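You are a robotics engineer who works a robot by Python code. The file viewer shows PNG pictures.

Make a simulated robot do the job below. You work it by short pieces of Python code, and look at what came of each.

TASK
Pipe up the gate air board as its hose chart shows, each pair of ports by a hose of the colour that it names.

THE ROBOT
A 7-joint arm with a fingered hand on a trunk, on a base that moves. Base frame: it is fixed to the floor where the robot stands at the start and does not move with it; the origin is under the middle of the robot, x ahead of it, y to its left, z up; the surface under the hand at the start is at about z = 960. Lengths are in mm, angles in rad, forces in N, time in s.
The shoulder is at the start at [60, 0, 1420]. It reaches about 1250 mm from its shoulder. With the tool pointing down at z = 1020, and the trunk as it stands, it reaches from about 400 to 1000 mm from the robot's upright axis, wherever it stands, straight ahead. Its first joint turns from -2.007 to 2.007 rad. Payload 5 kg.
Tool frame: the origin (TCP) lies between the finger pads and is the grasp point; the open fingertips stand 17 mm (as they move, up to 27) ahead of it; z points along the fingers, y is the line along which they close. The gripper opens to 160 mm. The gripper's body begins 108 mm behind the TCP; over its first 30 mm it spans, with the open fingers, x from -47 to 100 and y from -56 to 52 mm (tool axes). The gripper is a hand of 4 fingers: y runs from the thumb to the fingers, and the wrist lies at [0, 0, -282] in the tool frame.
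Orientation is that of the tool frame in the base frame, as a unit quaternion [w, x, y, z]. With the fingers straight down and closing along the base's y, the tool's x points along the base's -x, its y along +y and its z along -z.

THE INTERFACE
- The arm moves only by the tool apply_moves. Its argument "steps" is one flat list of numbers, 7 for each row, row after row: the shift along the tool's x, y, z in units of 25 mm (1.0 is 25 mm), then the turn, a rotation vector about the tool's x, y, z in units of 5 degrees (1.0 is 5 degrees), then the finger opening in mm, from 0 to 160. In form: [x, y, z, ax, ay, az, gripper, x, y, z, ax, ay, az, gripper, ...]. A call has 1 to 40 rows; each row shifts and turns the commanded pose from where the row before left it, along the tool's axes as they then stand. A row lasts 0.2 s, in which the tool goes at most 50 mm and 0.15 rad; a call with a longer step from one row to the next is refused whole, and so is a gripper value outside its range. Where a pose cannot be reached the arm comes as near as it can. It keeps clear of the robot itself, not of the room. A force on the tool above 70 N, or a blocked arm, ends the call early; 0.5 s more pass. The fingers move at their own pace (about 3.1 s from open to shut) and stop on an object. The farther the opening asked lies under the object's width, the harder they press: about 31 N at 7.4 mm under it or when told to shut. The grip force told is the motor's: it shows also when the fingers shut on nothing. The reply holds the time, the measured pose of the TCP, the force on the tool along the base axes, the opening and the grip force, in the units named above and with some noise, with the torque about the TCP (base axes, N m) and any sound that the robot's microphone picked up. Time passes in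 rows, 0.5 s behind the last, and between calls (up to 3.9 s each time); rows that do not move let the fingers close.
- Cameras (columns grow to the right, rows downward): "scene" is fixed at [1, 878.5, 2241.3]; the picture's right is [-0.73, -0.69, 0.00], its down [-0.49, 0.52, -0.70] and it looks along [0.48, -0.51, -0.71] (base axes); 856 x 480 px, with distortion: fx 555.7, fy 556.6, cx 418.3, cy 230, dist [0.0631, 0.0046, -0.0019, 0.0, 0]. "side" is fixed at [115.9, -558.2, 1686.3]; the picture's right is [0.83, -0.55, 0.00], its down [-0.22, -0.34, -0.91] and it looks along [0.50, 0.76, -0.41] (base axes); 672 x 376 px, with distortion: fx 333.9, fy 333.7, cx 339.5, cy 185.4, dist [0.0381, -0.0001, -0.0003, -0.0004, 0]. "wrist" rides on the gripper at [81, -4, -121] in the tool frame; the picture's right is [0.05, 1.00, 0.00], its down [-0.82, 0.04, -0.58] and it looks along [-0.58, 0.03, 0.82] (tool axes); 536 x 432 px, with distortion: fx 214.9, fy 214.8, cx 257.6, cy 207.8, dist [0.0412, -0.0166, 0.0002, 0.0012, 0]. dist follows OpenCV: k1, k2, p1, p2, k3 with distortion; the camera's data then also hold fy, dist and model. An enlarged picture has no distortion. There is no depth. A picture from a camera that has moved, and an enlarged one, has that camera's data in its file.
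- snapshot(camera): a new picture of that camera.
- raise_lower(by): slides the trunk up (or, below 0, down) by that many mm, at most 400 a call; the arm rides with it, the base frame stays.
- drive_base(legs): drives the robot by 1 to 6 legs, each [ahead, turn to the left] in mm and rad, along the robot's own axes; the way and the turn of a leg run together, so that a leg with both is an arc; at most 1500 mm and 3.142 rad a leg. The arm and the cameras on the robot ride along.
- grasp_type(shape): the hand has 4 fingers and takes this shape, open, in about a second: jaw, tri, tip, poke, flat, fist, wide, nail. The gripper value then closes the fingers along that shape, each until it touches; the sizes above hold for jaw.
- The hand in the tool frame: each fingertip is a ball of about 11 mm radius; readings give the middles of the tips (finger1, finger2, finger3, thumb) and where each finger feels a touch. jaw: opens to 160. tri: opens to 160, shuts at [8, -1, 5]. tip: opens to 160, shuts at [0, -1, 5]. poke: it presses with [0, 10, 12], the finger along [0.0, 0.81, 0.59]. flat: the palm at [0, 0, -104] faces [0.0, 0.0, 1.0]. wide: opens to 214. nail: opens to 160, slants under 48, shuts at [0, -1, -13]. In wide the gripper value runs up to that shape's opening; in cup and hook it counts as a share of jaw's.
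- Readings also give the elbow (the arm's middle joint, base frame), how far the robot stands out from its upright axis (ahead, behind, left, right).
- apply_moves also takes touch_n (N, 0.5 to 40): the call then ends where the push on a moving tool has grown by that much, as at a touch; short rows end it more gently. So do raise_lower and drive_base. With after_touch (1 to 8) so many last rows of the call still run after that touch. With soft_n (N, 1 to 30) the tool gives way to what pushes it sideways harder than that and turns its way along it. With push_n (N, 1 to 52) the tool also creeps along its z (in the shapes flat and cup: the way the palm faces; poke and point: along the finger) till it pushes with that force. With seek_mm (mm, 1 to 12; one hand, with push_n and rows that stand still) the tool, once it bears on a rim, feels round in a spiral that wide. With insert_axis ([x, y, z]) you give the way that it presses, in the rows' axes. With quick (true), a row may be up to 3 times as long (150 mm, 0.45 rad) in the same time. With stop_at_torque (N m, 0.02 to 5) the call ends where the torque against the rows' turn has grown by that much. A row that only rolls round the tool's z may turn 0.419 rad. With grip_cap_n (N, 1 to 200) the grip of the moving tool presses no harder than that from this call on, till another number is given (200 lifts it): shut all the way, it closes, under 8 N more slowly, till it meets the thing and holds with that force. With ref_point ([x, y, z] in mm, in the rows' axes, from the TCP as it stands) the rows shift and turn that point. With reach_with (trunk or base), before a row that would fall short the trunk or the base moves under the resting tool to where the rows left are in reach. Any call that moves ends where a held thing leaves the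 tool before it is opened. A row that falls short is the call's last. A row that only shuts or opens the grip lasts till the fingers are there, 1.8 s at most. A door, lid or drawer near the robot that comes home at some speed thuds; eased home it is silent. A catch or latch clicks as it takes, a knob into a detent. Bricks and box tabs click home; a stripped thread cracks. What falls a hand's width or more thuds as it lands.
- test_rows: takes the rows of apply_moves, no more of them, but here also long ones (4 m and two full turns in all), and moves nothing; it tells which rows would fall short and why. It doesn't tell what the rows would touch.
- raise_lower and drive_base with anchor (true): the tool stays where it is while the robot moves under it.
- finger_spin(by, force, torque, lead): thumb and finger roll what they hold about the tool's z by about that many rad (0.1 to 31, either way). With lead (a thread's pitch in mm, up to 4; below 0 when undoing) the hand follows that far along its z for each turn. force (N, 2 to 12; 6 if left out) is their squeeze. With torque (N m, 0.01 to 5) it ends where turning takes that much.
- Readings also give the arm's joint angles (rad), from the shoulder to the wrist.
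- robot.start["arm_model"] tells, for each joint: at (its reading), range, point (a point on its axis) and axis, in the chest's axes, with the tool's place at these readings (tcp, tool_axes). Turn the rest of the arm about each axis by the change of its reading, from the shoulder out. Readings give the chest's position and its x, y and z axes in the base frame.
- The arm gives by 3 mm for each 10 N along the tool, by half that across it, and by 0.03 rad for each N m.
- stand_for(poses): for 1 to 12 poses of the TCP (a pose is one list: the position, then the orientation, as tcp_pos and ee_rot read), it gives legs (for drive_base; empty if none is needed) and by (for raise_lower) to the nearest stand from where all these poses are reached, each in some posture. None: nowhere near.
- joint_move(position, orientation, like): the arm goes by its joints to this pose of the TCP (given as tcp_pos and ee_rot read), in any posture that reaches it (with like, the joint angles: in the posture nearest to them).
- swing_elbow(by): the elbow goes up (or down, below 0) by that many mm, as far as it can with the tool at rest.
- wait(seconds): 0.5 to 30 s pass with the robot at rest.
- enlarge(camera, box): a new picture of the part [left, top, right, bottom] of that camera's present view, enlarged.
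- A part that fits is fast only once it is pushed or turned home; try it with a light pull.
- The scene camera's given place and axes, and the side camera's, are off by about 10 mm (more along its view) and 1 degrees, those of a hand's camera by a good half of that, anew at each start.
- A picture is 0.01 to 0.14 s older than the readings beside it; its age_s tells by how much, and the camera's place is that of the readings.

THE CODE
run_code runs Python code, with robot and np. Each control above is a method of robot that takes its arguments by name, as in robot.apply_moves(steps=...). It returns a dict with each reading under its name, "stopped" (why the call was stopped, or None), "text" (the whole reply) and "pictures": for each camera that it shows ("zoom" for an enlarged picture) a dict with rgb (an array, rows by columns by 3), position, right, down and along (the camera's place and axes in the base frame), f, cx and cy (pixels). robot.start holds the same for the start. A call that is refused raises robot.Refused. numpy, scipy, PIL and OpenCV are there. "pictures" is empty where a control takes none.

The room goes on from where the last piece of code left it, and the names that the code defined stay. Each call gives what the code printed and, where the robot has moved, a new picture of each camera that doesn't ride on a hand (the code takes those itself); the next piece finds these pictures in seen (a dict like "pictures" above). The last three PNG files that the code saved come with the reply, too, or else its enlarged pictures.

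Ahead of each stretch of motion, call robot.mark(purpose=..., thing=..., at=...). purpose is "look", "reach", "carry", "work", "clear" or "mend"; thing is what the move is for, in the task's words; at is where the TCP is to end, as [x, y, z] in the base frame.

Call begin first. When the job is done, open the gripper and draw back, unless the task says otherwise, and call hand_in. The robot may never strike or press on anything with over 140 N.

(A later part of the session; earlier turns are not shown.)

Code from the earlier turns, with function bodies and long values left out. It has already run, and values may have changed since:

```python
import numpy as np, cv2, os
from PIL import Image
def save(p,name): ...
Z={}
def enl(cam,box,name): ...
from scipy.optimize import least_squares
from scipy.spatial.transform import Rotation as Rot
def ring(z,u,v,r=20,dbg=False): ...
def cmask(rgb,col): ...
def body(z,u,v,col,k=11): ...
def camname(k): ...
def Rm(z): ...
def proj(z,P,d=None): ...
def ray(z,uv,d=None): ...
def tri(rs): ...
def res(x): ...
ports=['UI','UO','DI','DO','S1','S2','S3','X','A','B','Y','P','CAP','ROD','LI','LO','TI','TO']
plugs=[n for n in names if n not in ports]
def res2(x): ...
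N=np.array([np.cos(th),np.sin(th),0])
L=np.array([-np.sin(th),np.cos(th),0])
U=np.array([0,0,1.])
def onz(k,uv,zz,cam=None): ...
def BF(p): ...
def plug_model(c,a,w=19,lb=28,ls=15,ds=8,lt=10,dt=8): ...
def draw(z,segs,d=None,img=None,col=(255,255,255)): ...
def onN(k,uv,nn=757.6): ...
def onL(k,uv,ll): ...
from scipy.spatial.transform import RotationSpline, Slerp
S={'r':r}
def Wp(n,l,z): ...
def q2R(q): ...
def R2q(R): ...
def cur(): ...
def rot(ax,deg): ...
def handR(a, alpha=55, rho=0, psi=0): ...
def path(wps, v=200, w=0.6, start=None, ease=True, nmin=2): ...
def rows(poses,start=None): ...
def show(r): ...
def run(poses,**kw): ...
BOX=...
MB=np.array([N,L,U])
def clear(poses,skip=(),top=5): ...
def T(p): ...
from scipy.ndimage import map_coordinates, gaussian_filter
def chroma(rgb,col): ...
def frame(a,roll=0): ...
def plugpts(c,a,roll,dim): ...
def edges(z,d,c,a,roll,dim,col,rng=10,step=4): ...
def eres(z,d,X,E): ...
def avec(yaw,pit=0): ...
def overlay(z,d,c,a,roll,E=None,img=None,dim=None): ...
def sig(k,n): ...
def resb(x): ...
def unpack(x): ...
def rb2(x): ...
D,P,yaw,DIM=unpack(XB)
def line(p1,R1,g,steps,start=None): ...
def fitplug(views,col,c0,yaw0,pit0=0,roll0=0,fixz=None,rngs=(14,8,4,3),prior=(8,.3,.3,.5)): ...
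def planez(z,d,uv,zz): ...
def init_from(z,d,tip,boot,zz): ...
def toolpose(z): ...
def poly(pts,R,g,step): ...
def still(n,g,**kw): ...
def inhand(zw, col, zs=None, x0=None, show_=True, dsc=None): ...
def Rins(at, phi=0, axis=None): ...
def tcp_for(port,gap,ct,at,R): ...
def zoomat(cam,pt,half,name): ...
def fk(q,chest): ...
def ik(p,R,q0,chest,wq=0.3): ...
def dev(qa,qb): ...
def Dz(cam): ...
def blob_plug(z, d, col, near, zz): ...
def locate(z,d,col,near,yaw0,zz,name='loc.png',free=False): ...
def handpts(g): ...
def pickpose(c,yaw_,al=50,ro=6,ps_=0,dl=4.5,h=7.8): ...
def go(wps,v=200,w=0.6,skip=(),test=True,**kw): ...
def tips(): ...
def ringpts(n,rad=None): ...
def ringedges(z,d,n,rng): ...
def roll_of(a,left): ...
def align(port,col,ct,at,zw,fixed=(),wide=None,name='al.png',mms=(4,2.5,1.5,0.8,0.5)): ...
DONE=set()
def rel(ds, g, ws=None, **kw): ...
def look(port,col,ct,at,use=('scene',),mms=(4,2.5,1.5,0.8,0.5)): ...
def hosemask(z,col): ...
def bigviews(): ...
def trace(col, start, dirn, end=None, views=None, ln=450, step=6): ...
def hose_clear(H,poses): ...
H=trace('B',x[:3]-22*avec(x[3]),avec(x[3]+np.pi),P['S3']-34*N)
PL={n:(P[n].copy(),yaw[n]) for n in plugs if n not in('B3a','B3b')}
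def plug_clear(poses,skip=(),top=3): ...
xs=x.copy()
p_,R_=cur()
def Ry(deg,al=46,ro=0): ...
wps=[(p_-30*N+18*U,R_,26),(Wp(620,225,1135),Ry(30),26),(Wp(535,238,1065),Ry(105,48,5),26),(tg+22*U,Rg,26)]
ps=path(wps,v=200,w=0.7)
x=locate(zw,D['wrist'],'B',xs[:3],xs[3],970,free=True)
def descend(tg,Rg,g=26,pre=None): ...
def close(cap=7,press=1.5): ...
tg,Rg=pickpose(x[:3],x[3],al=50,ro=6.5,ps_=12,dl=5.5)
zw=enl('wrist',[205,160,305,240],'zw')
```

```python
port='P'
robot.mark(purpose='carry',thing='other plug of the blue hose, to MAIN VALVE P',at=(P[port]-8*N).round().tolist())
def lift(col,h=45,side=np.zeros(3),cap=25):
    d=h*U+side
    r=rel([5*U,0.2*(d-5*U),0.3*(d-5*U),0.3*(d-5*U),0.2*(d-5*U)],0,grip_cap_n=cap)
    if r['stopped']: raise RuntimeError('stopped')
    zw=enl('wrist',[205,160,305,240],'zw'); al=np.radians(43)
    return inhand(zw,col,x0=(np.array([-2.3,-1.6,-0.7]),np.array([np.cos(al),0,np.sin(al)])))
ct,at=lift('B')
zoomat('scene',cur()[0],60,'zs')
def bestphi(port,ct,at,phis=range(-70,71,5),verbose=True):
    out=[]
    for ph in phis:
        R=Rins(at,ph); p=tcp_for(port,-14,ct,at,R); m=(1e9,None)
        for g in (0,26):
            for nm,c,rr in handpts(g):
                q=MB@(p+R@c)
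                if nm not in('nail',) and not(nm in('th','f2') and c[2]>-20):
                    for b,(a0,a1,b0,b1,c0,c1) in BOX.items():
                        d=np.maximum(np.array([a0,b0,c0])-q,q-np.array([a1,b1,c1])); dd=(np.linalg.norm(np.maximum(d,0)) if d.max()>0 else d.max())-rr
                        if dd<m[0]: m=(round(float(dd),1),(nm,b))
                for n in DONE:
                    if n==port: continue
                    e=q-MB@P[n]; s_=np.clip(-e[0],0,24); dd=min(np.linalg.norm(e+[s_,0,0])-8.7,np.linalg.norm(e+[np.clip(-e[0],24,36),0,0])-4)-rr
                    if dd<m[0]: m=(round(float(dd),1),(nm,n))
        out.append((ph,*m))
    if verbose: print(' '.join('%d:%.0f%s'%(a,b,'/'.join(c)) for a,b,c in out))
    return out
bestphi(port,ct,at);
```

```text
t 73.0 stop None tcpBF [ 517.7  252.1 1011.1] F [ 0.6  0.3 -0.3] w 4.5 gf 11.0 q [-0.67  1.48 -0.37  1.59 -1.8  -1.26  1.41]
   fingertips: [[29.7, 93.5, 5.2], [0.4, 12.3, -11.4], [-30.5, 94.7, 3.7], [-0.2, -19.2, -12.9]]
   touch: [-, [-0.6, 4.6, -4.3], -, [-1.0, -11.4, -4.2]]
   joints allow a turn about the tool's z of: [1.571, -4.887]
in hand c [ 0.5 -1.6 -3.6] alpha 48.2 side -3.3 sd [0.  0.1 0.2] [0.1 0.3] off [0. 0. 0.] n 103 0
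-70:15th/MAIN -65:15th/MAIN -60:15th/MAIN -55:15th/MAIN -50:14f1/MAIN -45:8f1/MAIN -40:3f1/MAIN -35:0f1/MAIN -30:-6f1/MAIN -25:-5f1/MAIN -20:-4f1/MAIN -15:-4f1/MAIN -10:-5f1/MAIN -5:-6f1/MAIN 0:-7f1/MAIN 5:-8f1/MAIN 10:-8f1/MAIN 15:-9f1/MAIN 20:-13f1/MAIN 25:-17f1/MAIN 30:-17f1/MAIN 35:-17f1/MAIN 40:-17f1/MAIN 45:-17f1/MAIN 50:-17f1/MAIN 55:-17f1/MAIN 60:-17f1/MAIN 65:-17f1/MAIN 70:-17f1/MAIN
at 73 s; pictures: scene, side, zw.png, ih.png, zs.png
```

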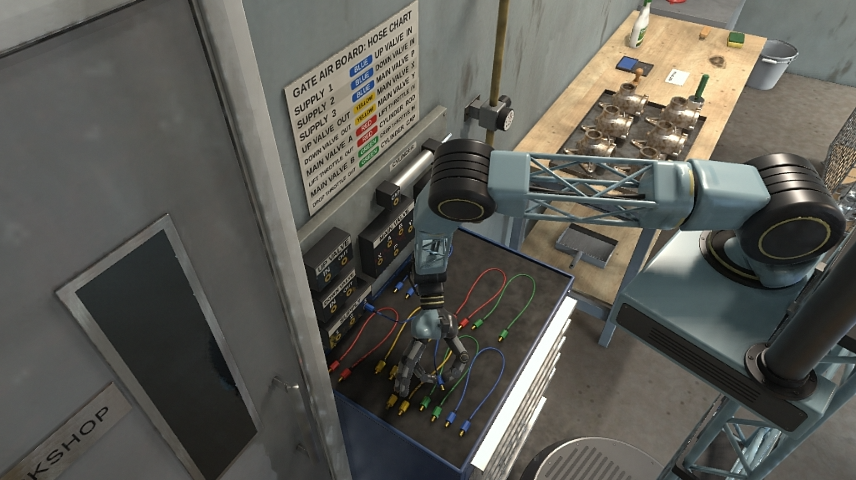

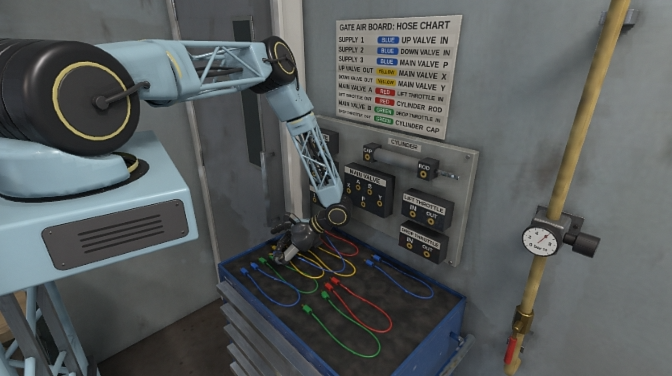

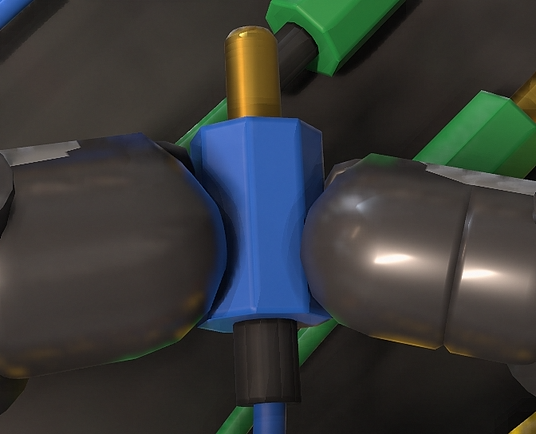

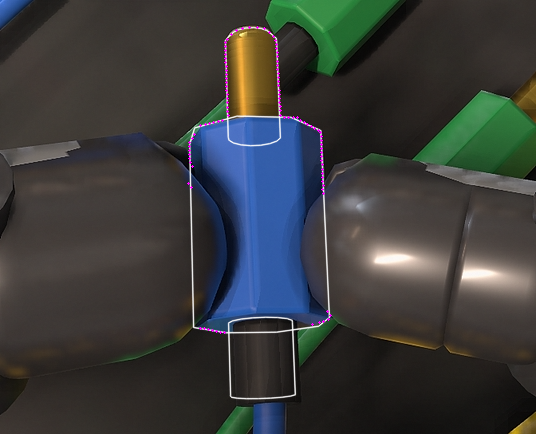

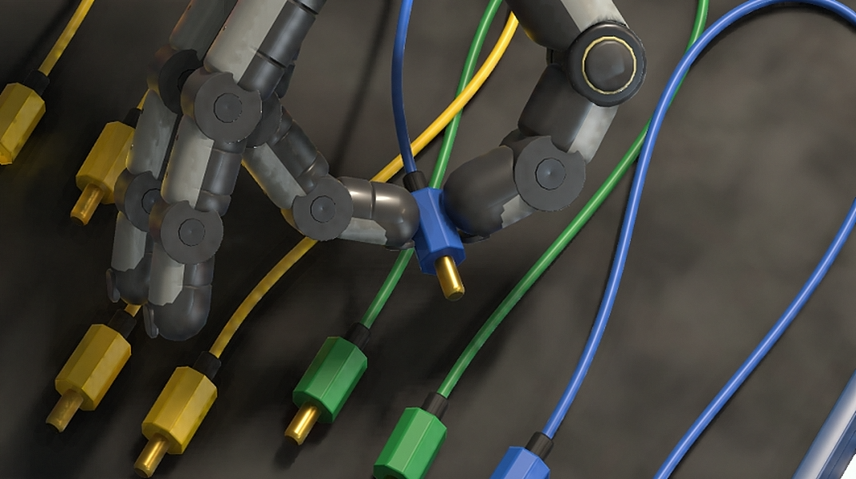

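```python
DIM=np.array([15.85,23.89,6.68,13.81])
phi=-48; Ri=Rins(at,phi); pre=tcp_for(port,7,ct,at,Ri)
p_,R_=cur(); sl=Slerp([0,1],Rot.from_matrix([R_,Ri]))
wps=[(Wp(560,215,1100),Ry(88,48,3),0),(Wp(645,125,1165),rot(U,22)@Rins(at,-30),0),(pre-30*N,Ri,0),(pre,Ri,0)]
r=go(wps,v=180,w=0.65)
def look(port,col,ct,at,use=('scene',),mms=(4,2.5,1.5,0.8,0.5)):
    fx=[(zoomat(c,P[port]-15*N,36 if c=='scene' else 28,'z'+c),D[c]) for c in use]
    zw=enl('wrist',[200,125,310,235],'zw'); wide=robot.enlarge(camera='wrist',box=[130,50,390,260])['pictures']['zoom']; Z['wide']=wide
    o1=align(port,col,ct,at,zw,[],wide,mms=mms,name='al.png')
    o2=align(port,col,ct,at,zw,fx,wide,mms=mms,name='al.png') if fx else None
    return o1,o2
o1,o2=look(port,'B',ct,at,mms=(5,3,1.5,0.8,0.5)); zoomat('side',P[port]-15*N,28,'zside');
```

```text
[((25.1, 23), ('nail', 'MAIN')), ((27.6, 23), ('f1', 'MAIN')), ((28.5, 23), ('th', 'MAIN'))]
t 78.3 stop None tcpBF [ 728.1   79.9 1176.5] F [-0.8 -0.8 -0.7] w 3.7 gf 11.3 q [-0.07  1.15  0.04  2.11 -0.62 -1.15  2.46]
   fingertips: [[29.8, 92.3, 4.9], [0.4, 12.3, -11.4], [-29.7, 91.9, 4.6], [-0.2, -19.2, -12.9]]
   touch: [-, [-4.3, 5.0, -1.2], -, [-2.9, -10.9, -2.1]]
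   joints allow a turn about the tool's z of: [2.269, -3.84]
   err [1.1 2.1 0.1] [-0.02 -0.16  0.25]
tip-port [-8.45  3.3   3.89] yaw -6.6 pitch 4.8 cam [-3.2  3.6  1.8] [-0.06  0.04  0.09] [(81, {'S1': 0, 'S2': 0, 'P': 48}), (0, {'S1': 0, 'S2': 0, 'X': 48, 'A': 48, 'B': 48, 'Y': 38, 'P': 48})]
tip-port [-8.65  3.14  4.01] yaw -6.5 pitch 4.9 cam [-3.2  3.7  1.6] [-0.08  0.02  0.11] [(80, {'S1': 0, 'S2': 0, 'P': 48}), (0, {'S1': 0, 'S2': 0, 'X': 48, 'A': 48, 'B': 48, 'Y': 38, 'P': 48}), (59, {})]
at 78 s; pictures: scene, side, zw.png, al.png, zside.png
```

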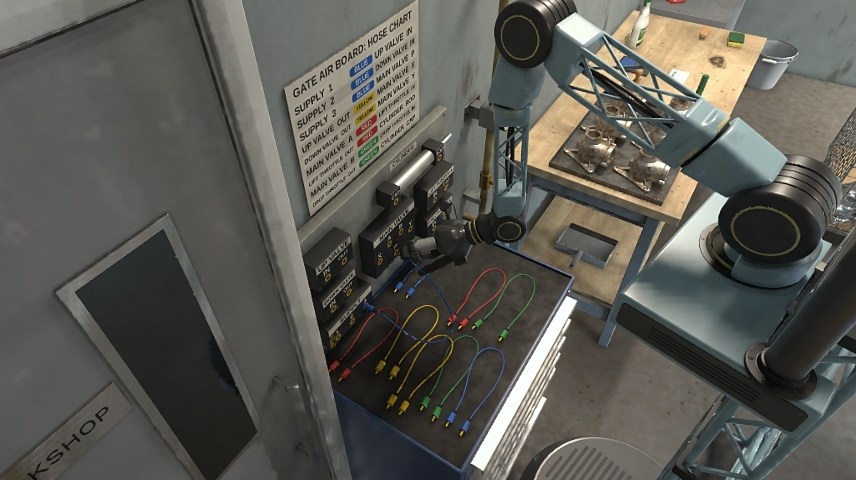

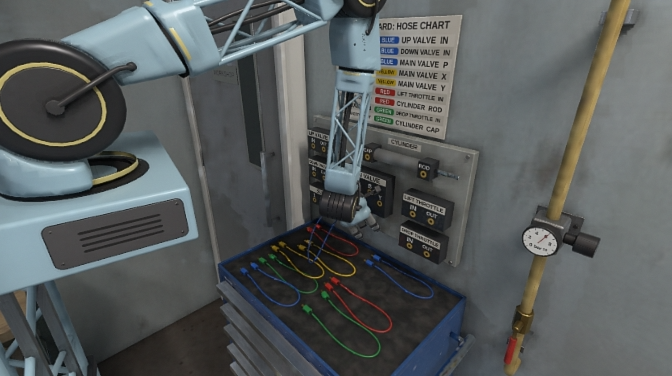

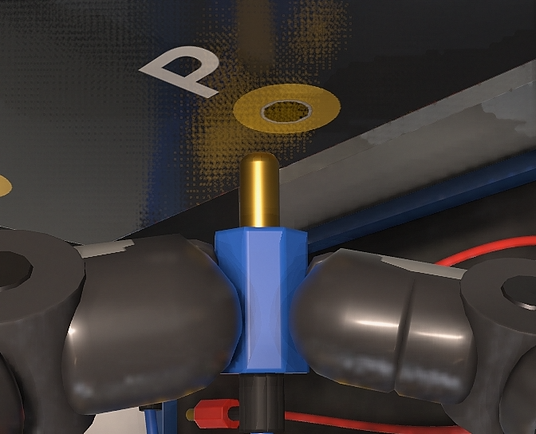

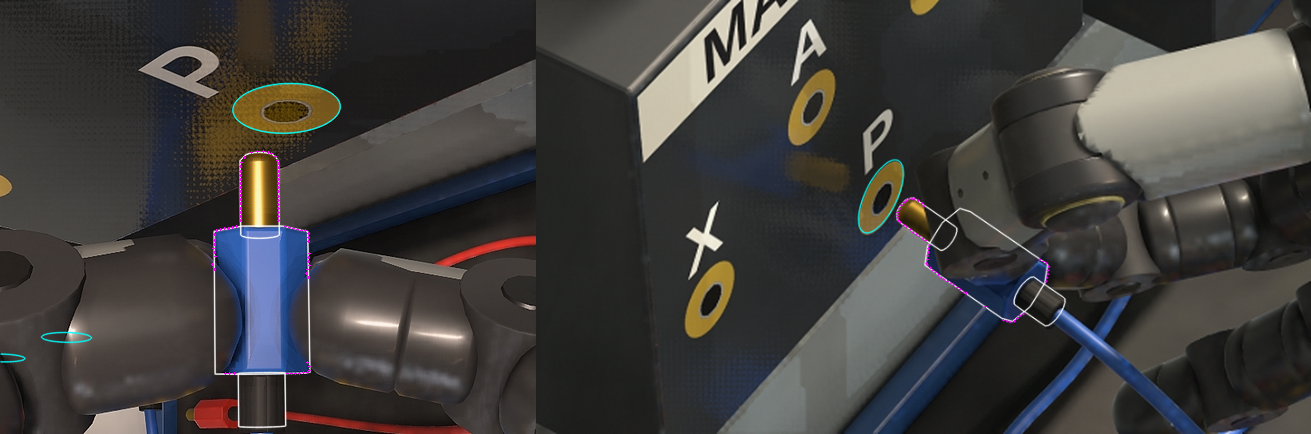

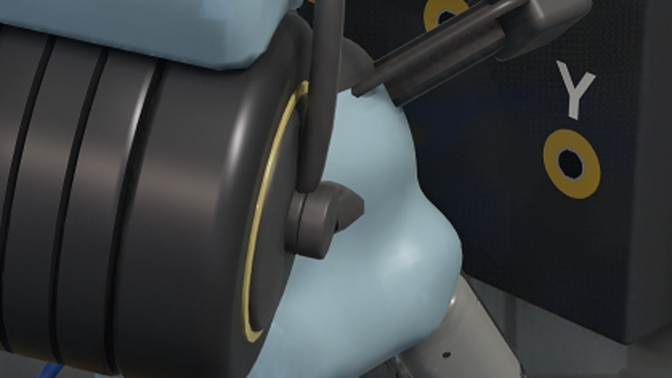

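```python
def held(xa):
    # plug pose in the tool frame from an alignment fit
    z=Z['zw']; pp,RR=toolpose(z); d=xa[6:]; R=Rm(z); p=np.array(z['position'])
    pc=p+R.T@d[:3]; Rc=Rot.from_rotvec(d[3:]).as_matrix()@R; cc=Rc@(xa[:3]-pc); ac=Rc@avec(xa[3],xa[4])
    d=D['wrist']; pc=p+R.T@d[:3]; Rc=Rot.from_rotvec(d[3:]).as_matrix()@R
    return RR.T@(pc+Rc.T@cc-pp),RR.T@(Rc.T@ac)
def correct(port,o,gap=2.5,dphi=0,n=3):
    off,a,xa=o; ct,at=held(xa); p,R=cur()
    w_=np.cross(a,N); s_=np.linalg.norm(w_); w_=w_/s_*np.arcsin(s_) if s_>np.radians(1.2) else np.zeros(3)
    Q=rot(N,-dphi)@Rot.from_rotvec(w_).as_matrix(); w_=Rot.from_matrix(Q).as_rotvec()
    arm=R@(ct+26*at); d=MB.T@(np.array([-gap,0,0])-off)-(Q@arm-arm)
    n=max(n,int(np.ceil(np.linalg.norm(w_)/0.07))); wt=np.ones(n); wt[-1]=0.6; wt/=wt.sum()
    print('held',ct.round(1),'alpha %.1f'%np.degrees(np.arctan2(at[2],at[0])),'move',(MB@d).round(1),'turn %.1f'%np.degrees(np.linalg.norm(w_)))
    r=rel([d*k for k in wt],0,[w_*k for k in wt]); 
    if r['stopped']: raise RuntimeError('stopped')
    return ct,at
ct,at=held(o2[2]); bestphi(port,ct,at,range(-65,-30,5))
```

```text
-65:12cam/LIFT -60:14th/MAIN -55:11f1/MAIN -50:6f1/MAIN -45:4f1/MAIN -40:-2f1/MAIN -35:-4f1/MAIN
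at 78 s; pictures: none, as the robot has not moved
```

```python
ct,at=correct(port,o2,gap=2.5,dphi=-5)
o1,o2=look(port,'B',ct,at)
```

```text
held [ 0.  -1.5 -2.9] alpha 40.2 move [ 5.6 -5.7 -1.9] turn 9.6
t 79.6 stop None tcpBF [ 732.9   70.8 1177. ] F [-0.3 -0.  -0.6] w 4.0 gf 11.7 q [ 0.    1.15  0.03  2.03 -0.9  -1.06  2.65]
   fingertips: [[29.4, 92.7, 4.2], [0.4, 12.3, -11.4], [-30.0, 94.0, 4.7], [-0.2, -19.2, -12.9]]
   touch: [-, [-4.1, 5.7, -1.3], -, [-2.1, -11.2, -1.4]]
   joints allow a turn about the tool's z of: [2.618, -4.712]
tip-port [-0.4  -6.11 -3.55] yaw -0.1 pitch 0.4 cam [2.5 0.5 0.1] [ 0.   -0.09 -0.01] [(86, {'S1': 0, 'S2': 0, 'P': 9}), (0, {'S1': 0, 'S2': 0, 'X': 0, 'A': 2, 'B': 3, 'Y': 2, 'P': 9})]
tip-port [-1.79 -5.59 -4.74] yaw -0.3 pitch 0.6 cam [3.1 1.8 1.1] [ 0.06 -0.09 -0.03] [(87, {'S1': 0, 'S2': 0, 'P': 3}), (0, {'S1': 0, 'S2': 0, 'X': 5, 'A': 7, 'B': 2, 'Y': 2, 'P': 5}), (61, {})]
at 80 s; pictures: scene, side, zscene.png, zw.png, al.png
```

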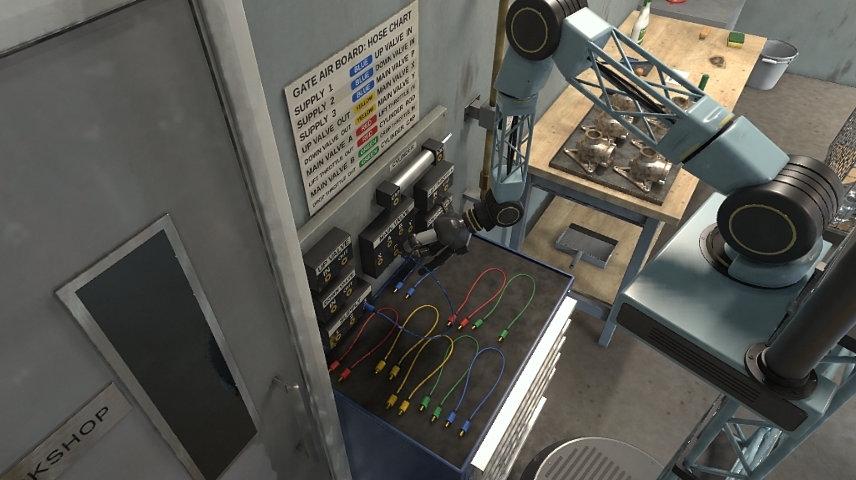

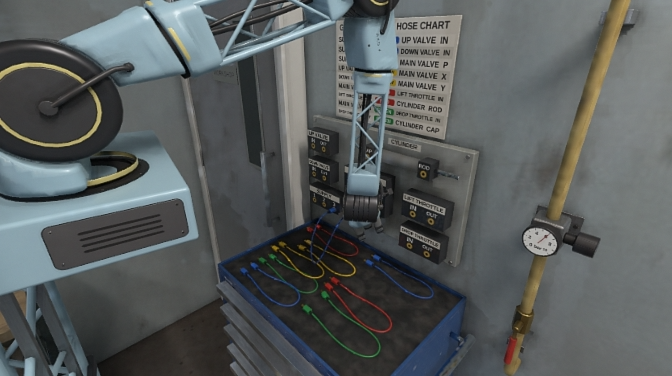

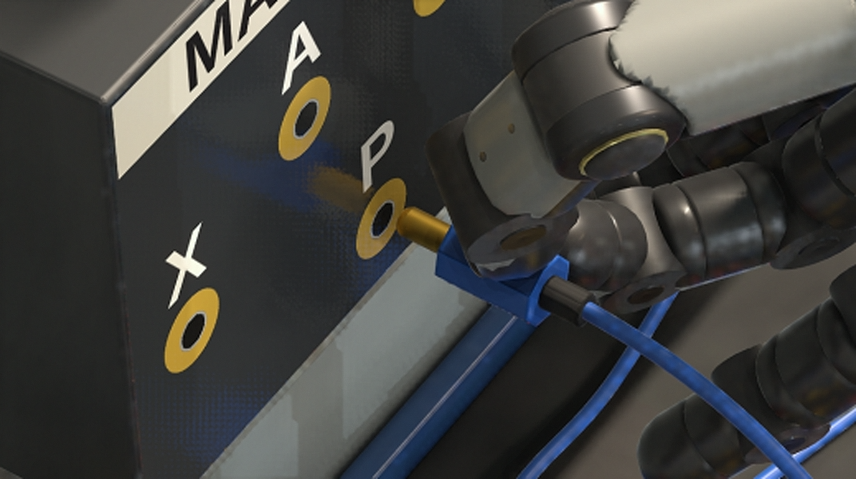

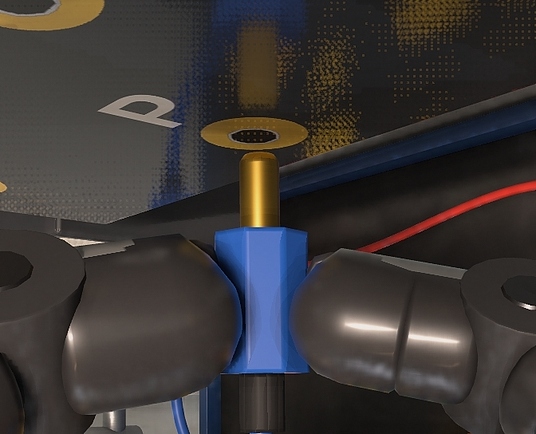

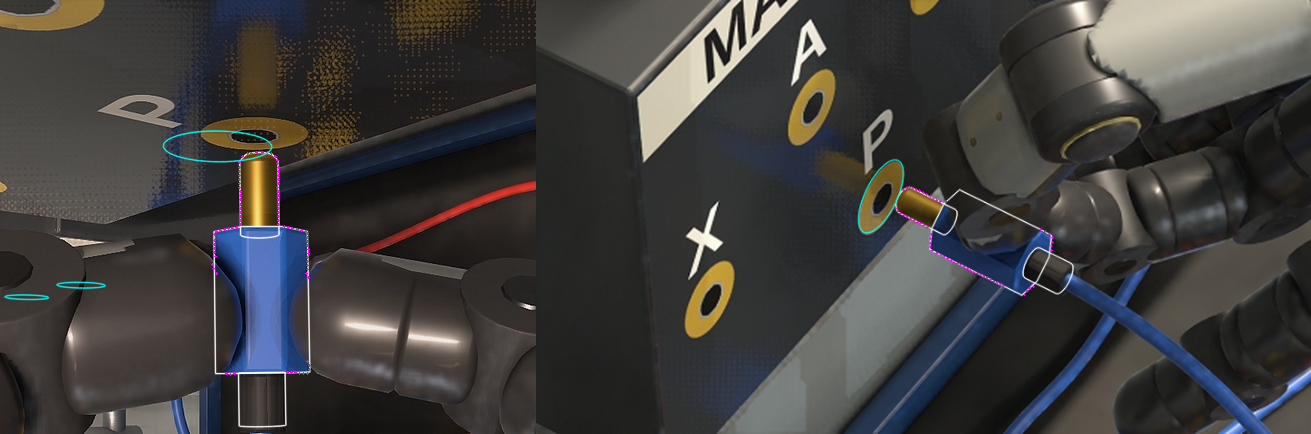

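```python
OFF=MB.T@np.array([2.5,-2.4,-2.5])   # true board minus calibrated board, from the first seat
def tcp_for(port,gap,ct,at,R): return P[port]+OFF-gap*N-R@(ct+26*at)
def brass(z):
    z.setdefault('ch',{})
    if 'Yr' not in z['ch']:
        f=z['rgb'].astype(float); z['ch']['Yr']=gaussian_filter(np.clip(((f[...,0]+f[...,1])/2-f[...,2])/160,0,0.6),1.0)
    return z['ch']['Yr']
def align(port,col,ct,at,zw,fixed=(),wide=None,name='al.png',mms=(3,2,1.2,0.8,0.5)):
    pp,RR=toolpose(zw); ws=[zw]+([wide] if wide is not None else []); Rc=Rm(zw)
    def near(z,d): 
        H,W_=z['rgb'].shape[:2]
        return [n for n in ports if n not in DONE and (P[n]-z['position'])@z['along']>30 and (lambda uv:0<uv[0]<W_ and 0<uv[1]<H and (n==port or uv[1]<proj(z,pp+RR@(ct+14*at),D['wrist'])[1]))(proj(z,P[n],d))]
    d0=D['wrist'].copy(); d0[:3]-=Rc@OFF; best=(-9,None); vis=[near(z,d0) for z in ws]
    for dx in np.arange(-8,8.1,1):
        for dy in np.arange(-7,7.1,1):
            d=d0.copy(); d[0]+=dx; d[1]+=dy; sc=0
            for z,vs in zip(ws,vis):
                for n in vs:
                    for rad,sg_ in ((7.3,1),(11.5,-0.6),(2,-0.4)):
                        uv=proj(z,ringpts(n,rad)[::2],d); sc+=sg_*np.minimum(map_coordinates(brass(z),[uv[:,1],uv[:,0]],order=1),0.35).mean()
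            if sc>best[0]: best=(sc,d)
    d0=best[1]; sh=Rc.T@(d0[:3]-D['wrist'][:3]); c=pp+RR@ct+sh; a=RR@at
    x=np.concatenate([c,[np.arctan2(a@L,a@N),np.arcsin(a[2]),roll_of(a,-RR[:,1])],d0]); xi=x.copy()
    sg=np.array([5,5,5,.1,.15,.15,3,3,3,.004,.004,.004])
    for it,mm in enumerate(mms):
        V=[]
        for z,d in [(z,None) for z in ws]+(list(fixed) if it>=2 else []):
            dd=x[6:] if d is None else d; f_=z['f']/np.linalg.norm(P[port]-z['position']); rng=max(mm*f_*(1 if d is None else 1.6),2.5)
            Ep=edges(z,dd,x[:3],avec(x[3],x[4]),x[5],DIM,col,rng) if z is not wide else np.zeros((0,8))
            Er={n:ringedges(z,dd,n,rng) for n in near(z,dd)} if d is None else {}
            V.append((z,d,Ep,Er))
        def f(x):
            X=plugpts(x[:3],avec(x[3],x[4]),x[5],DIM); r=[]
            for z,d,Ep,Er in V:
                dd=x[6:] if d is None else d
                r.append(eres(z,dd,X,Ep)/(0.8 if d is None else 1.0))
                for n,E in Er.items(): r.append(eres(z,dd,ringpts(n),E)/(1.0 if n==port else 1.5))
            r=np.concatenate(r); r=np.sign(r)*np.sqrt(np.log1p(r*r)) if it>0 else r/(1+r*r)**.25
            return np.concatenate([r,3*(x-xi)/sg])
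        s_=least_squares(f,x,x_scale=[1,1,1,.03,.03,.05,1,1,1,.005,.005,.005]); x=s_.x
    a=avec(x[3],x[4]); tip=x[:3]+26*a; off=MB@(tip-P[port])
    print('tip-port',off.round(2),'yaw %.1f pitch %.1f'%tuple(np.degrees(x[3:5])),'board off',(-MB@Rc.T@(x[6:9]-D['wrist'][:3])).round(1),[(len(v[2]),{n:len(E) for n,E in v[3].items()}) for v in V])
    ims=[]
    for z,d,Ep,Er in V:
        if z is wide: continue
        dd=x[6:] if d is None else d; im=overlay(z,dd,x[:3],a,x[5],Ep)
        for n in ([port] if d is not None else Er): cv2.polylines(im,[(proj(z,ringpts(n),dd)*16).astype(np.int32)],True,(0,255,255),1,cv2.LINE_AA,4)
        ims.append(cv2.resize(im,(int(im.shape[1]*434/im.shape[0]),434)))
    if name: Image.fromarray(np.hstack(ims)).save(name)
    return off,a,x
def look(port,col,ct,at,use=('scene',)):
    fx=[]
    for c in use:
        fx.append((zoomat(c,P[port]-15*N,36 if c=='scene' else 28,'z'+c),D[c])); os.remove('z'+c+'.png')
    zw=enl('wrist',[200,125,310,235],'zw'); os.remove('zw.png'); wide=robot.enlarge(camera='wrist',box=[130,50,390,260])['pictures']['zoom']; Z['wide']=wide
    o1=align(port,col,ct,at,zw,[],wide)
    o2=align(port,col,ct,at,zw,fx,wide) if fx else o1
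    return o1,o2
o1,o2=look(port,'B',ct,at)
```

```text
tip-port [-4.22 -1.78  0.47] yaw -0.2 pitch 0.5 board off [ 4.7 -2.8 -1.7] [(84, {'P': 48}), (0, {'X': 48, 'A': 48, 'B': 48, 'Y': 48, 'P': 44})]
tip-port [-4.27 -1.78  0.45] yaw -0.2 pitch 0.7 board off [ 4.8 -2.7 -1.8] [(86, {'P': 48}), (0, {'X': 48, 'A': 48, 'B': 48, 'Y': 48, 'P': 44}), (60, {})]
at 80 s; pictures: al.png
```

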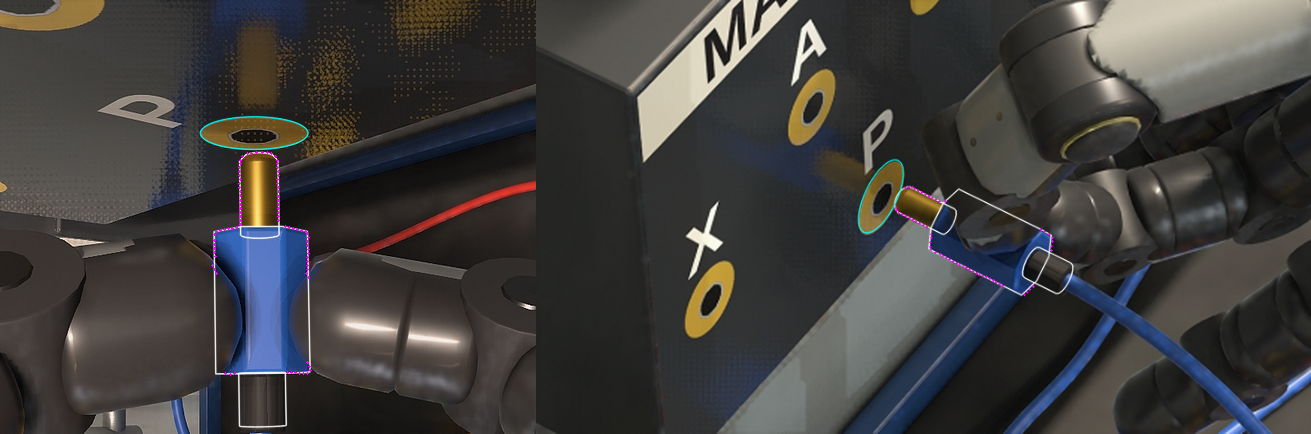

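```python
def insert(port,o,what):
    off=o[0]; lat=-(off[1]*L+off[2]*U); gap=-off[0]; p0_,_=cur()
    robot.mark(purpose='work',thing='push the %s plug into %s'%what,at=(p0_+lat+(gap+14)*N).round().tolist())
    f=max(gap-2.5,0); ds=[0.7*lat+0.5*f*N,0.3*lat+0.5*f*N]; rest=gap-f+8; n=int(np.ceil(rest/2.1)); ds+=[rest/n*N]*n
    r=rel(ds,0,touch_n=5); dep=(cur()[0]-p0_)@N-gap; print('depth %.1f'%dep)
    if dep<4.5: enl('wrist',[200,125,310,235],'zw'); raise RuntimeError('did not enter')
    rest=14-min(dep,9)+7.5; n=int(np.ceil(rest/2.2))
    r=rel([rest/n*N]*n,0,touch_n=24); dep=(cur()[0]-p0_)@N-gap; print('depth %.1f'%dep)
    enl('wrist',[200,125,310,235],'zw')
    if 'snap' in r['text']: DONE.add(port); print('SNAP',port)
    return r
r=insert(port,o2,('blue','MAIN VALVE P'))
a_,b_=bigviews(); save(a_,'va.png'); save(b_,'vb.png')
```

```text
t 81.5 stop None tcpBF [ 743.5   75.  1174.1] F [-3.1  0.6  0.6] w 4.0 gf 24.8 q [-0.01  1.16  0.03  2.   -0.9  -1.05  2.67]
   fingertips: [[30.3, 94.7, 5.2], [0.4, 12.3, -11.4], [-29.7, 95.0, 5.1], [-0.2, -19.2, -12.9]]
   touch: [-, [-4.4, 4.7, -1.7], -, [-2.2, -11.0, -0.9]]
   joints allow a turn about the tool's z of: [2.618, -4.712]
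depth 6.3
t 83.4 stop None tcpBF [ 753.7   73.6 1175.8] F [-15.4  -0.4   1.3] w 4.0 gf 24.7 q [-0.01  1.16  0.04  1.98 -0.92 -1.03  2.69]
   fingertips: [[30.3, 94.7, 5.2], [0.4, 12.3, -11.4], [-29.7, 95.0, 5.1], [-0.2, -19.2, -12.9]]
   touch: [-, [-2.8, 5.4, -2.1], -, [-1.0, -10.1, -1.3]]
   joints allow a turn about the tool's z of: [2.618, -4.887]
   heard: snap
depth 16.5
SNAP P
at 83 s; pictures: scene, side, zw.png, va.png, vb.png
```

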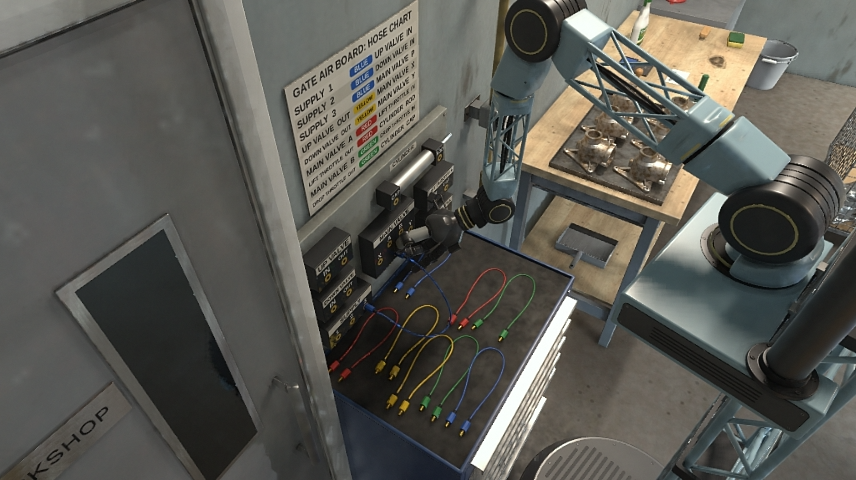

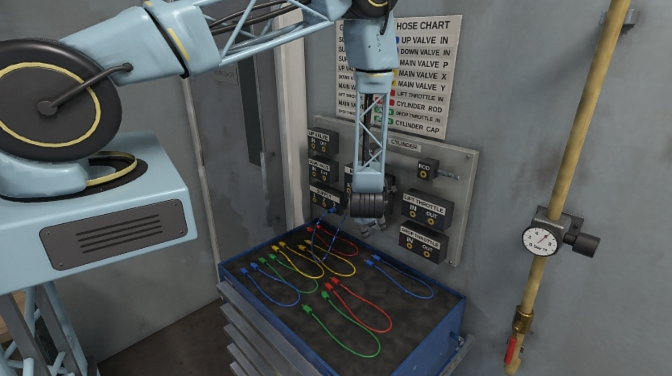

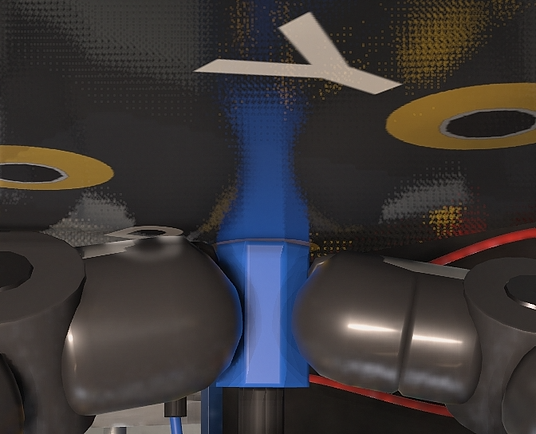

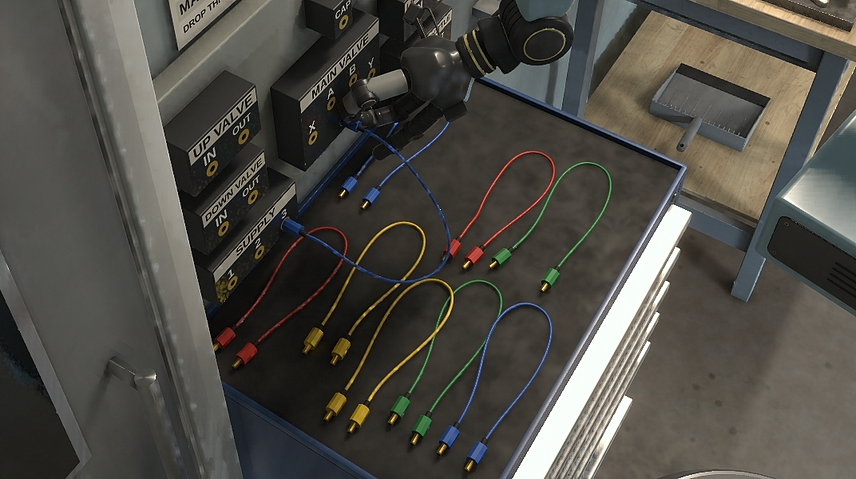

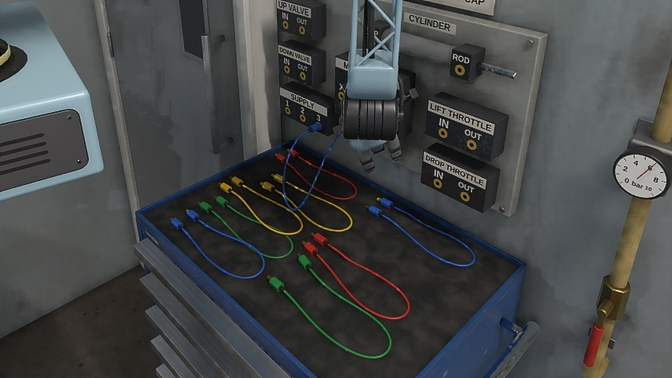

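```python
al=np.radians(41); CT0=np.array([-1,-1.6,-2.]); AT0=np.array([np.cos(al),-0.02,np.sin(al)]); AT0/=np.linalg.norm(AT0)
# door frame edge
zf=enl('side',[270,130,330,230],'zf'); os.remove('zf.png')
BN=list(BOX); BL=np.array([[BOX[b][0],BOX[b][2],BOX[b][4]] for b in BN]); BH=np.array([[BOX[b][1],BOX[b][3],BOX[b][5]] for b in BN])
def bestphi(port,ct,at,phis=range(-90,91,5),done=None,verbose=True):
    done=[n for n in (DONE if done is None else done) if n!=port]; out=[]
    HP=handpts(0)+handpts(22); C=np.array([h[1] for h in HP]); rr=np.array([h[2] for h in HP]); nm=[h[0] for h in HP]
    own=np.array([h[0]=='nail' or (h[0] in('th','f2') and h[1][2]>-20) for h in HP])
    for ph in phis:
        R=Rins(at,ph); p=tcp_for(port,-15,ct,at,R)-OFF; q=(p+C@R.T)@MB.T
        d=np.maximum(BL[None]-q[:,None],q[:,None]-BH[None]); dd=np.where(d.max(2)>0,np.linalg.norm(np.maximum(d,0),axis=2),d.max(2))-rr[:,None]; dd[own]=99
        i,j=np.unravel_index(dd.argmin(),dd.shape); m=(dd[i,j],nm[i]+'/'+BN[j])
        for n in done:
            e=q-MB@P[n]; rad=np.hypot(e[:,1],e[:,2])
            d1=np.hypot(np.clip(rad-8.7,0,None),np.clip(-e[:,0]-24,0,None)); d2=np.hypot(np.clip(rad-4,0,None),np.clip(-e[:,0]-36,0,None)); d3=np.minimum(d1,d2)-rr
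            if d3.min()<m[0]: m=(d3.min(),nm[d3.argmin()]+'/'+n)
        out.append((ph,*m))
    if verbose: print(port,' '.join('%d:%.0f%s'%(a,b,'' if b>4 else c) for a,b,c in out if b>-3))
    return out
def check(order):
    done=set(DONE)
    for n in order: bestphi(n,CT0,AT0,done=done); done.add(n)
check(['X','UO','LO','ROD','S2','DI','Y','DO','TI','B','LI','A','TO','CAP','S1','UI'])
H1=trace('B',P['S3']-35*N,-N,P['P']-34*N,views=(a_,b_)); print([BF(h).round().tolist() for h in H1[::6]])
```

```text
X -90:5 -85:5 -80:5 -75:3f1/P -70:0f1/P -65:-2f1/P 65:-3f1/MAIN 70:-3f1/MAIN 85:-3f1/MAIN 90:-1f1/MAIN
UO -75:0f1/DOWN -70:8 -65:9 -60:2f1/MAIN -25:-1f1/MAIN -20:9 -15:14 -10:14 -5:14 0:14 5:14 10:14 15:14 20:14 25:14 30:14 35:14 40:14 45:15 50:16 55:17 60:17 65:16 70:15 75:14 80:14 85:14 90:14
LO -70:-1f1/DROP -65:6 -60:13 -55:15 -50:15 -45:15 -40:15 -35:15 -30:15 -25:15 -20:10 -15:6 -10:5 -5:5 0:5 5:5 10:5 15:5 20:5 25:5 30:5 35:5 40:6 45:6 50:2f1/CYL
ROD -50:2f1/LIFT -45:9 -40:7 -35:6 -30:7 -25:8 -20:7 -15:6 -10:5 -5:3f1/CYL 0:1f1/CYL 5:3f1/CYL 10:3f1/CYL 15:7 20:9 25:14 30:15 35:15 40:15 45:16 50:17 55:19 60:21 65:18 70:10 75:6 80:5 85:5 90:5
S2 -90:11 -85:12 -80:12 -75:7 -70:5 -65:5 -45:-2cam/X 30:-1f1/SUP 35:4f1/DOWN 40:0f1/DOWN
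DI 
Y -90:4cam/LO -85:4 -80:5 -75:5 -70:-1f1/DROP 30:-3f1/LIFT
DO 
TI -90:11 -85:11 -80:12 -75:14 -70:15 -65:15 -60:15 -55:11 -50:6 -45:3f1/DROP -40:-3f1/DROP
B -90:0f1/MAIN 10:1f1/MAIN 15:-3f1/MAIN 30:-1f1/CYL
LI 30:-2f1/LIFT 35:5 40:-0f1/CYL
A 80:5 85:5
TO -90:11 -85:11 -80:12 -75:13 -70:13 -65:10 -60:9 -55:11 -50:15 -45:15 -40:15 -35:15 -30:15 -25:11 -20:7 -15:5 -10:4th/TI -5:-1th/TI
CAP -40:-1f1/MAIN 15:-2f1/CYL 20:6 25:13 30:18 35:19 40:20 45:21 50:22 55:21 60:19 65:17 70:16 75:15 80:14 85:14 90:14
S1 -90:7 -85:6 -80:6 -75:5 -70:5 -65:1f1/S3 -60:-1f1/S3
UI 30:-2f1/UP 35:5 40:11 45:16 50:16 55:16 60:16 65:16 70:16 75:15 80:14 85:14 90:14
[[723.0, 217.0, 1108.0], [688.0, 214.0, 1099.0], [658.0, 207.0, 1082.0], [634.0, 194.0, 1058.0], [613.0, 174.0, 1038.0], [589.0, 149.0, 1031.0], [576.0, 116.0, 1033.0], [583.0, 86.0, 1047.0], [599.0, 79.0, 1078.0], [620.0, 76.0, 1107.0], [644.0, 74.0, 1134.0], [670.0, 78.0, 1159.0], [700.0, 77.0, 1177.0]]
at 83 s; pictures: tr.png
```

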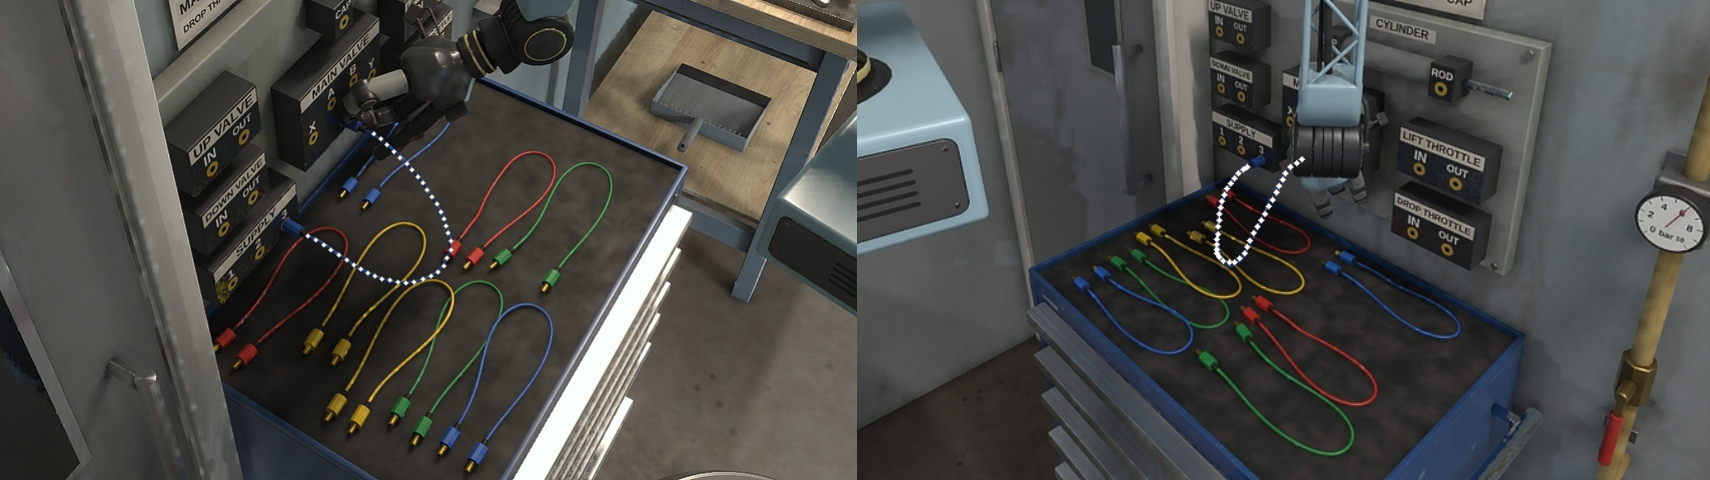

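```python
z=enl('wrist',[330,90,536,300],'zw'); z0=robot.snapshot(camera='wrist')['pictures']['wrist']; save(z0,'w.png')
pp,RR=toolpose(z)
for nm,t in (('f1tip',[30,94.7,5.2]),): print(proj(z,pp+RR@np.array(t),D['wrist']))
```

```text
[251.4963269  144.86779913]
at 83 s; pictures: zw.png, w.png
```

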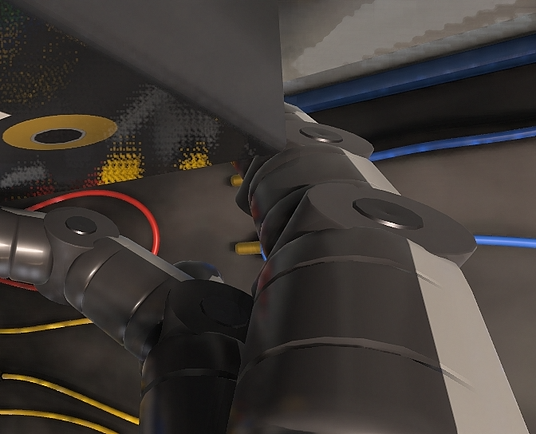

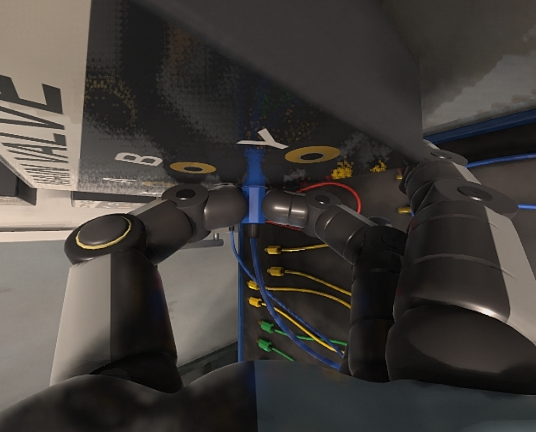

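```python
def tool_on_x(z,uv,xx):
    pp,RR=toolpose(z); p,v=ray(z,uv,D['wrist']); p=RR.T@(p-pp); v=RR.T@v; return (p+v*(xx-p[0])/v[0]).round(1)
print('f1 dip',tool_on_x(z,(323,134),42.5),'pip',tool_on_x(z,(388,212),43.5),'f2 dip',tool_on_x(z,(82,225),12.3),'f2 pip',tool_on_x(z,(222,312),13.4))
print('th dip',tool_on_x(z0,(185,194),13.7),'th pip',tool_on_x(z0,(101,230),14.5))
```

```text
f1 dip [ 42.5  95.  -16.6] pip [ 43.5  78.1 -56.4] f2 dip [ 12.3  40.4 -15.6] f2 pip [ 13.4  62.7 -51.5]
th dip [ 13.7 -41.7 -16.6] th pip [ 14.5 -70.6 -50. ]
at 83 s; pictures: none, as the robot has not moved
```

```python
from scipy.optimize import minimize
def handpts(g):
    H=[]
    def cap(nm,pts,rs,n=4):
        for a,b,r0,r1 in zip(pts[:-1],pts[1:],rs[:-1],rs[1:]):
            for s_ in np.linspace(0,1,n): H.append((nm,np.array(a,float)*(1-s_)+np.array(b,float)*s_,r0+(r1-r0)*s_))
    h=max(g,10)/2; e=h-5
    if g<40:
        cap('f2',[[0,12.5+1.25*e,-11],[0,39+e,-16],[0,63+e/2,-52],[0,42,-110]],[9.5,10.5,12,13])
        cap('th',[[0,-19-e,-13.5],[0,-44-e,-17.5],[0,-72-e/2,-51],[0,-42,-110]],[11,12,14,15])
        for sx in(-1,1): H.append(('nail',np.array([sx*8.,-10-e,-1.5]),0.5)); H.append(('nail',np.array([sx*7.,6+1.25*e,-0.5]),0.5))
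    else:
        cap('f2',[[0,h+10,5],[0,h+22,-14],[0,50+h/2,-52],[0,42,-110]],[9.5,10.5,12,13]); cap('th',[[0,-h-12,4],[0,-h-23,-17],[0,-58-h/2,-52],[0,-42,-110]],[11,12,14,15])
    for nm,x_ in (('f1',30),('f3',-30)):
        if g<12: cap(nm,[[x_,94,5],[x_,95,-17],[x_,78,-56],[x_,42,-110]],[10,10.5,12,13])
        else: cap(nm,[[x_,125,-15],[x_,114,-35],[x_,86,-66],[x_,42,-110]],[10,10.5,12,13])
    for x in(-35,0,35):
        for y in(-42,0,42): cap('palm',[[x,y,-119],[x,y,-155]],[15,15],2)
    cap('cam',[[88,-4,-124],[55,-4,-140]],[16,8],3); cap('wr',[[0,0,-180],[0,0,-230]],[35,40],2); H.append(('wr',np.array([0,0,-282.]),65))
    return H
def rod(pa,pb,lg=140.,ke=0.3,n=30,ln=450.,init=None):
    # both ends seated; lg: gravito-bending length
    ds=ln/n; A=pa-34*N; B=pb-34*N
    if init is None:
        t=np.linspace(0,1,n+1)[:,None]; init=A*(1-t)+B*t+np.sin(np.pi*t)*(-N*120-U*60)
    def E(v):
        X=np.vstack([A,v.reshape(-1,3),B]); e=np.diff(X,axis=0); l=np.linalg.norm(e,axis=1); t=e/l[:,None]
        T_=np.vstack([-N,t,N]); k=np.ones(n+1); k[0]=k[-1]=ke; dT=np.diff(T_,axis=0)
        en=0.5*(k*(dT**2).sum(1)).sum()+0.5*0.5*((l-ds)**2).sum()+ds*ds/lg**3*X[:,2].sum()+0.005*(np.clip(962-X[:,2],0,None)**2).sum()
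        gT=np.zeros_like(T_); gT[1:]+=k[:,None]*dT; gT[:-1]-=k[:,None]*dT; gt=gT[1:-1]
        ge=(gt-(gt*t).sum(1)[:,None]*t)/l[:,None]+0.5*(l-ds)[:,None]*t
        gX=np.zeros_like(X); gX[1:]+=ge; gX[:-1]-=ge; gX[:,2]+=ds*ds/lg**3-0.01*np.clip(962-X[:,2],0,None)
        return en,gX[1:-1].ravel()
    s_=minimize(E,init[1:-1].ravel(),jac=True,method='L-BFGS-B',options=dict(maxiter=4000,ftol=1e-15,gtol=1e-7))
    return np.vstack([A,s_.x.reshape(-1,3),B])
for lg in (90,120,150):
    for ke in (0.3,1.5):
        X=rod(P['S3'],P['P'],lg,ke); Xd=np.vstack([X[:-1]*(1-t)+X[1:]*t for t in (0,.33,.66)])
        print(lg,ke,np.mean([np.linalg.norm(Xd-h,axis=1).min() for h in H1]).round(1),BF(X[np.argmin(X@N)]),X[:,2].min().round())
```

```text
90 0.3 53.1 [656.1 120.1 977.4] 975.0
90 1.5 24.1 [ 617.4  123.2 1004.4] 1002.0
120 0.3 20.7 [ 602.1  107.2 1019.1] 1010.0
120 1.5 13.2 [ 571.8  116.8 1054.8] 1044.0
150 0.3 15.6 [ 568.   117.1 1059.5] 1047.0
150 1.5 33.3 [ 552.1  127.6 1090.4] 1075.0
at 83 s; pictures: none, as the robot has not moved
```

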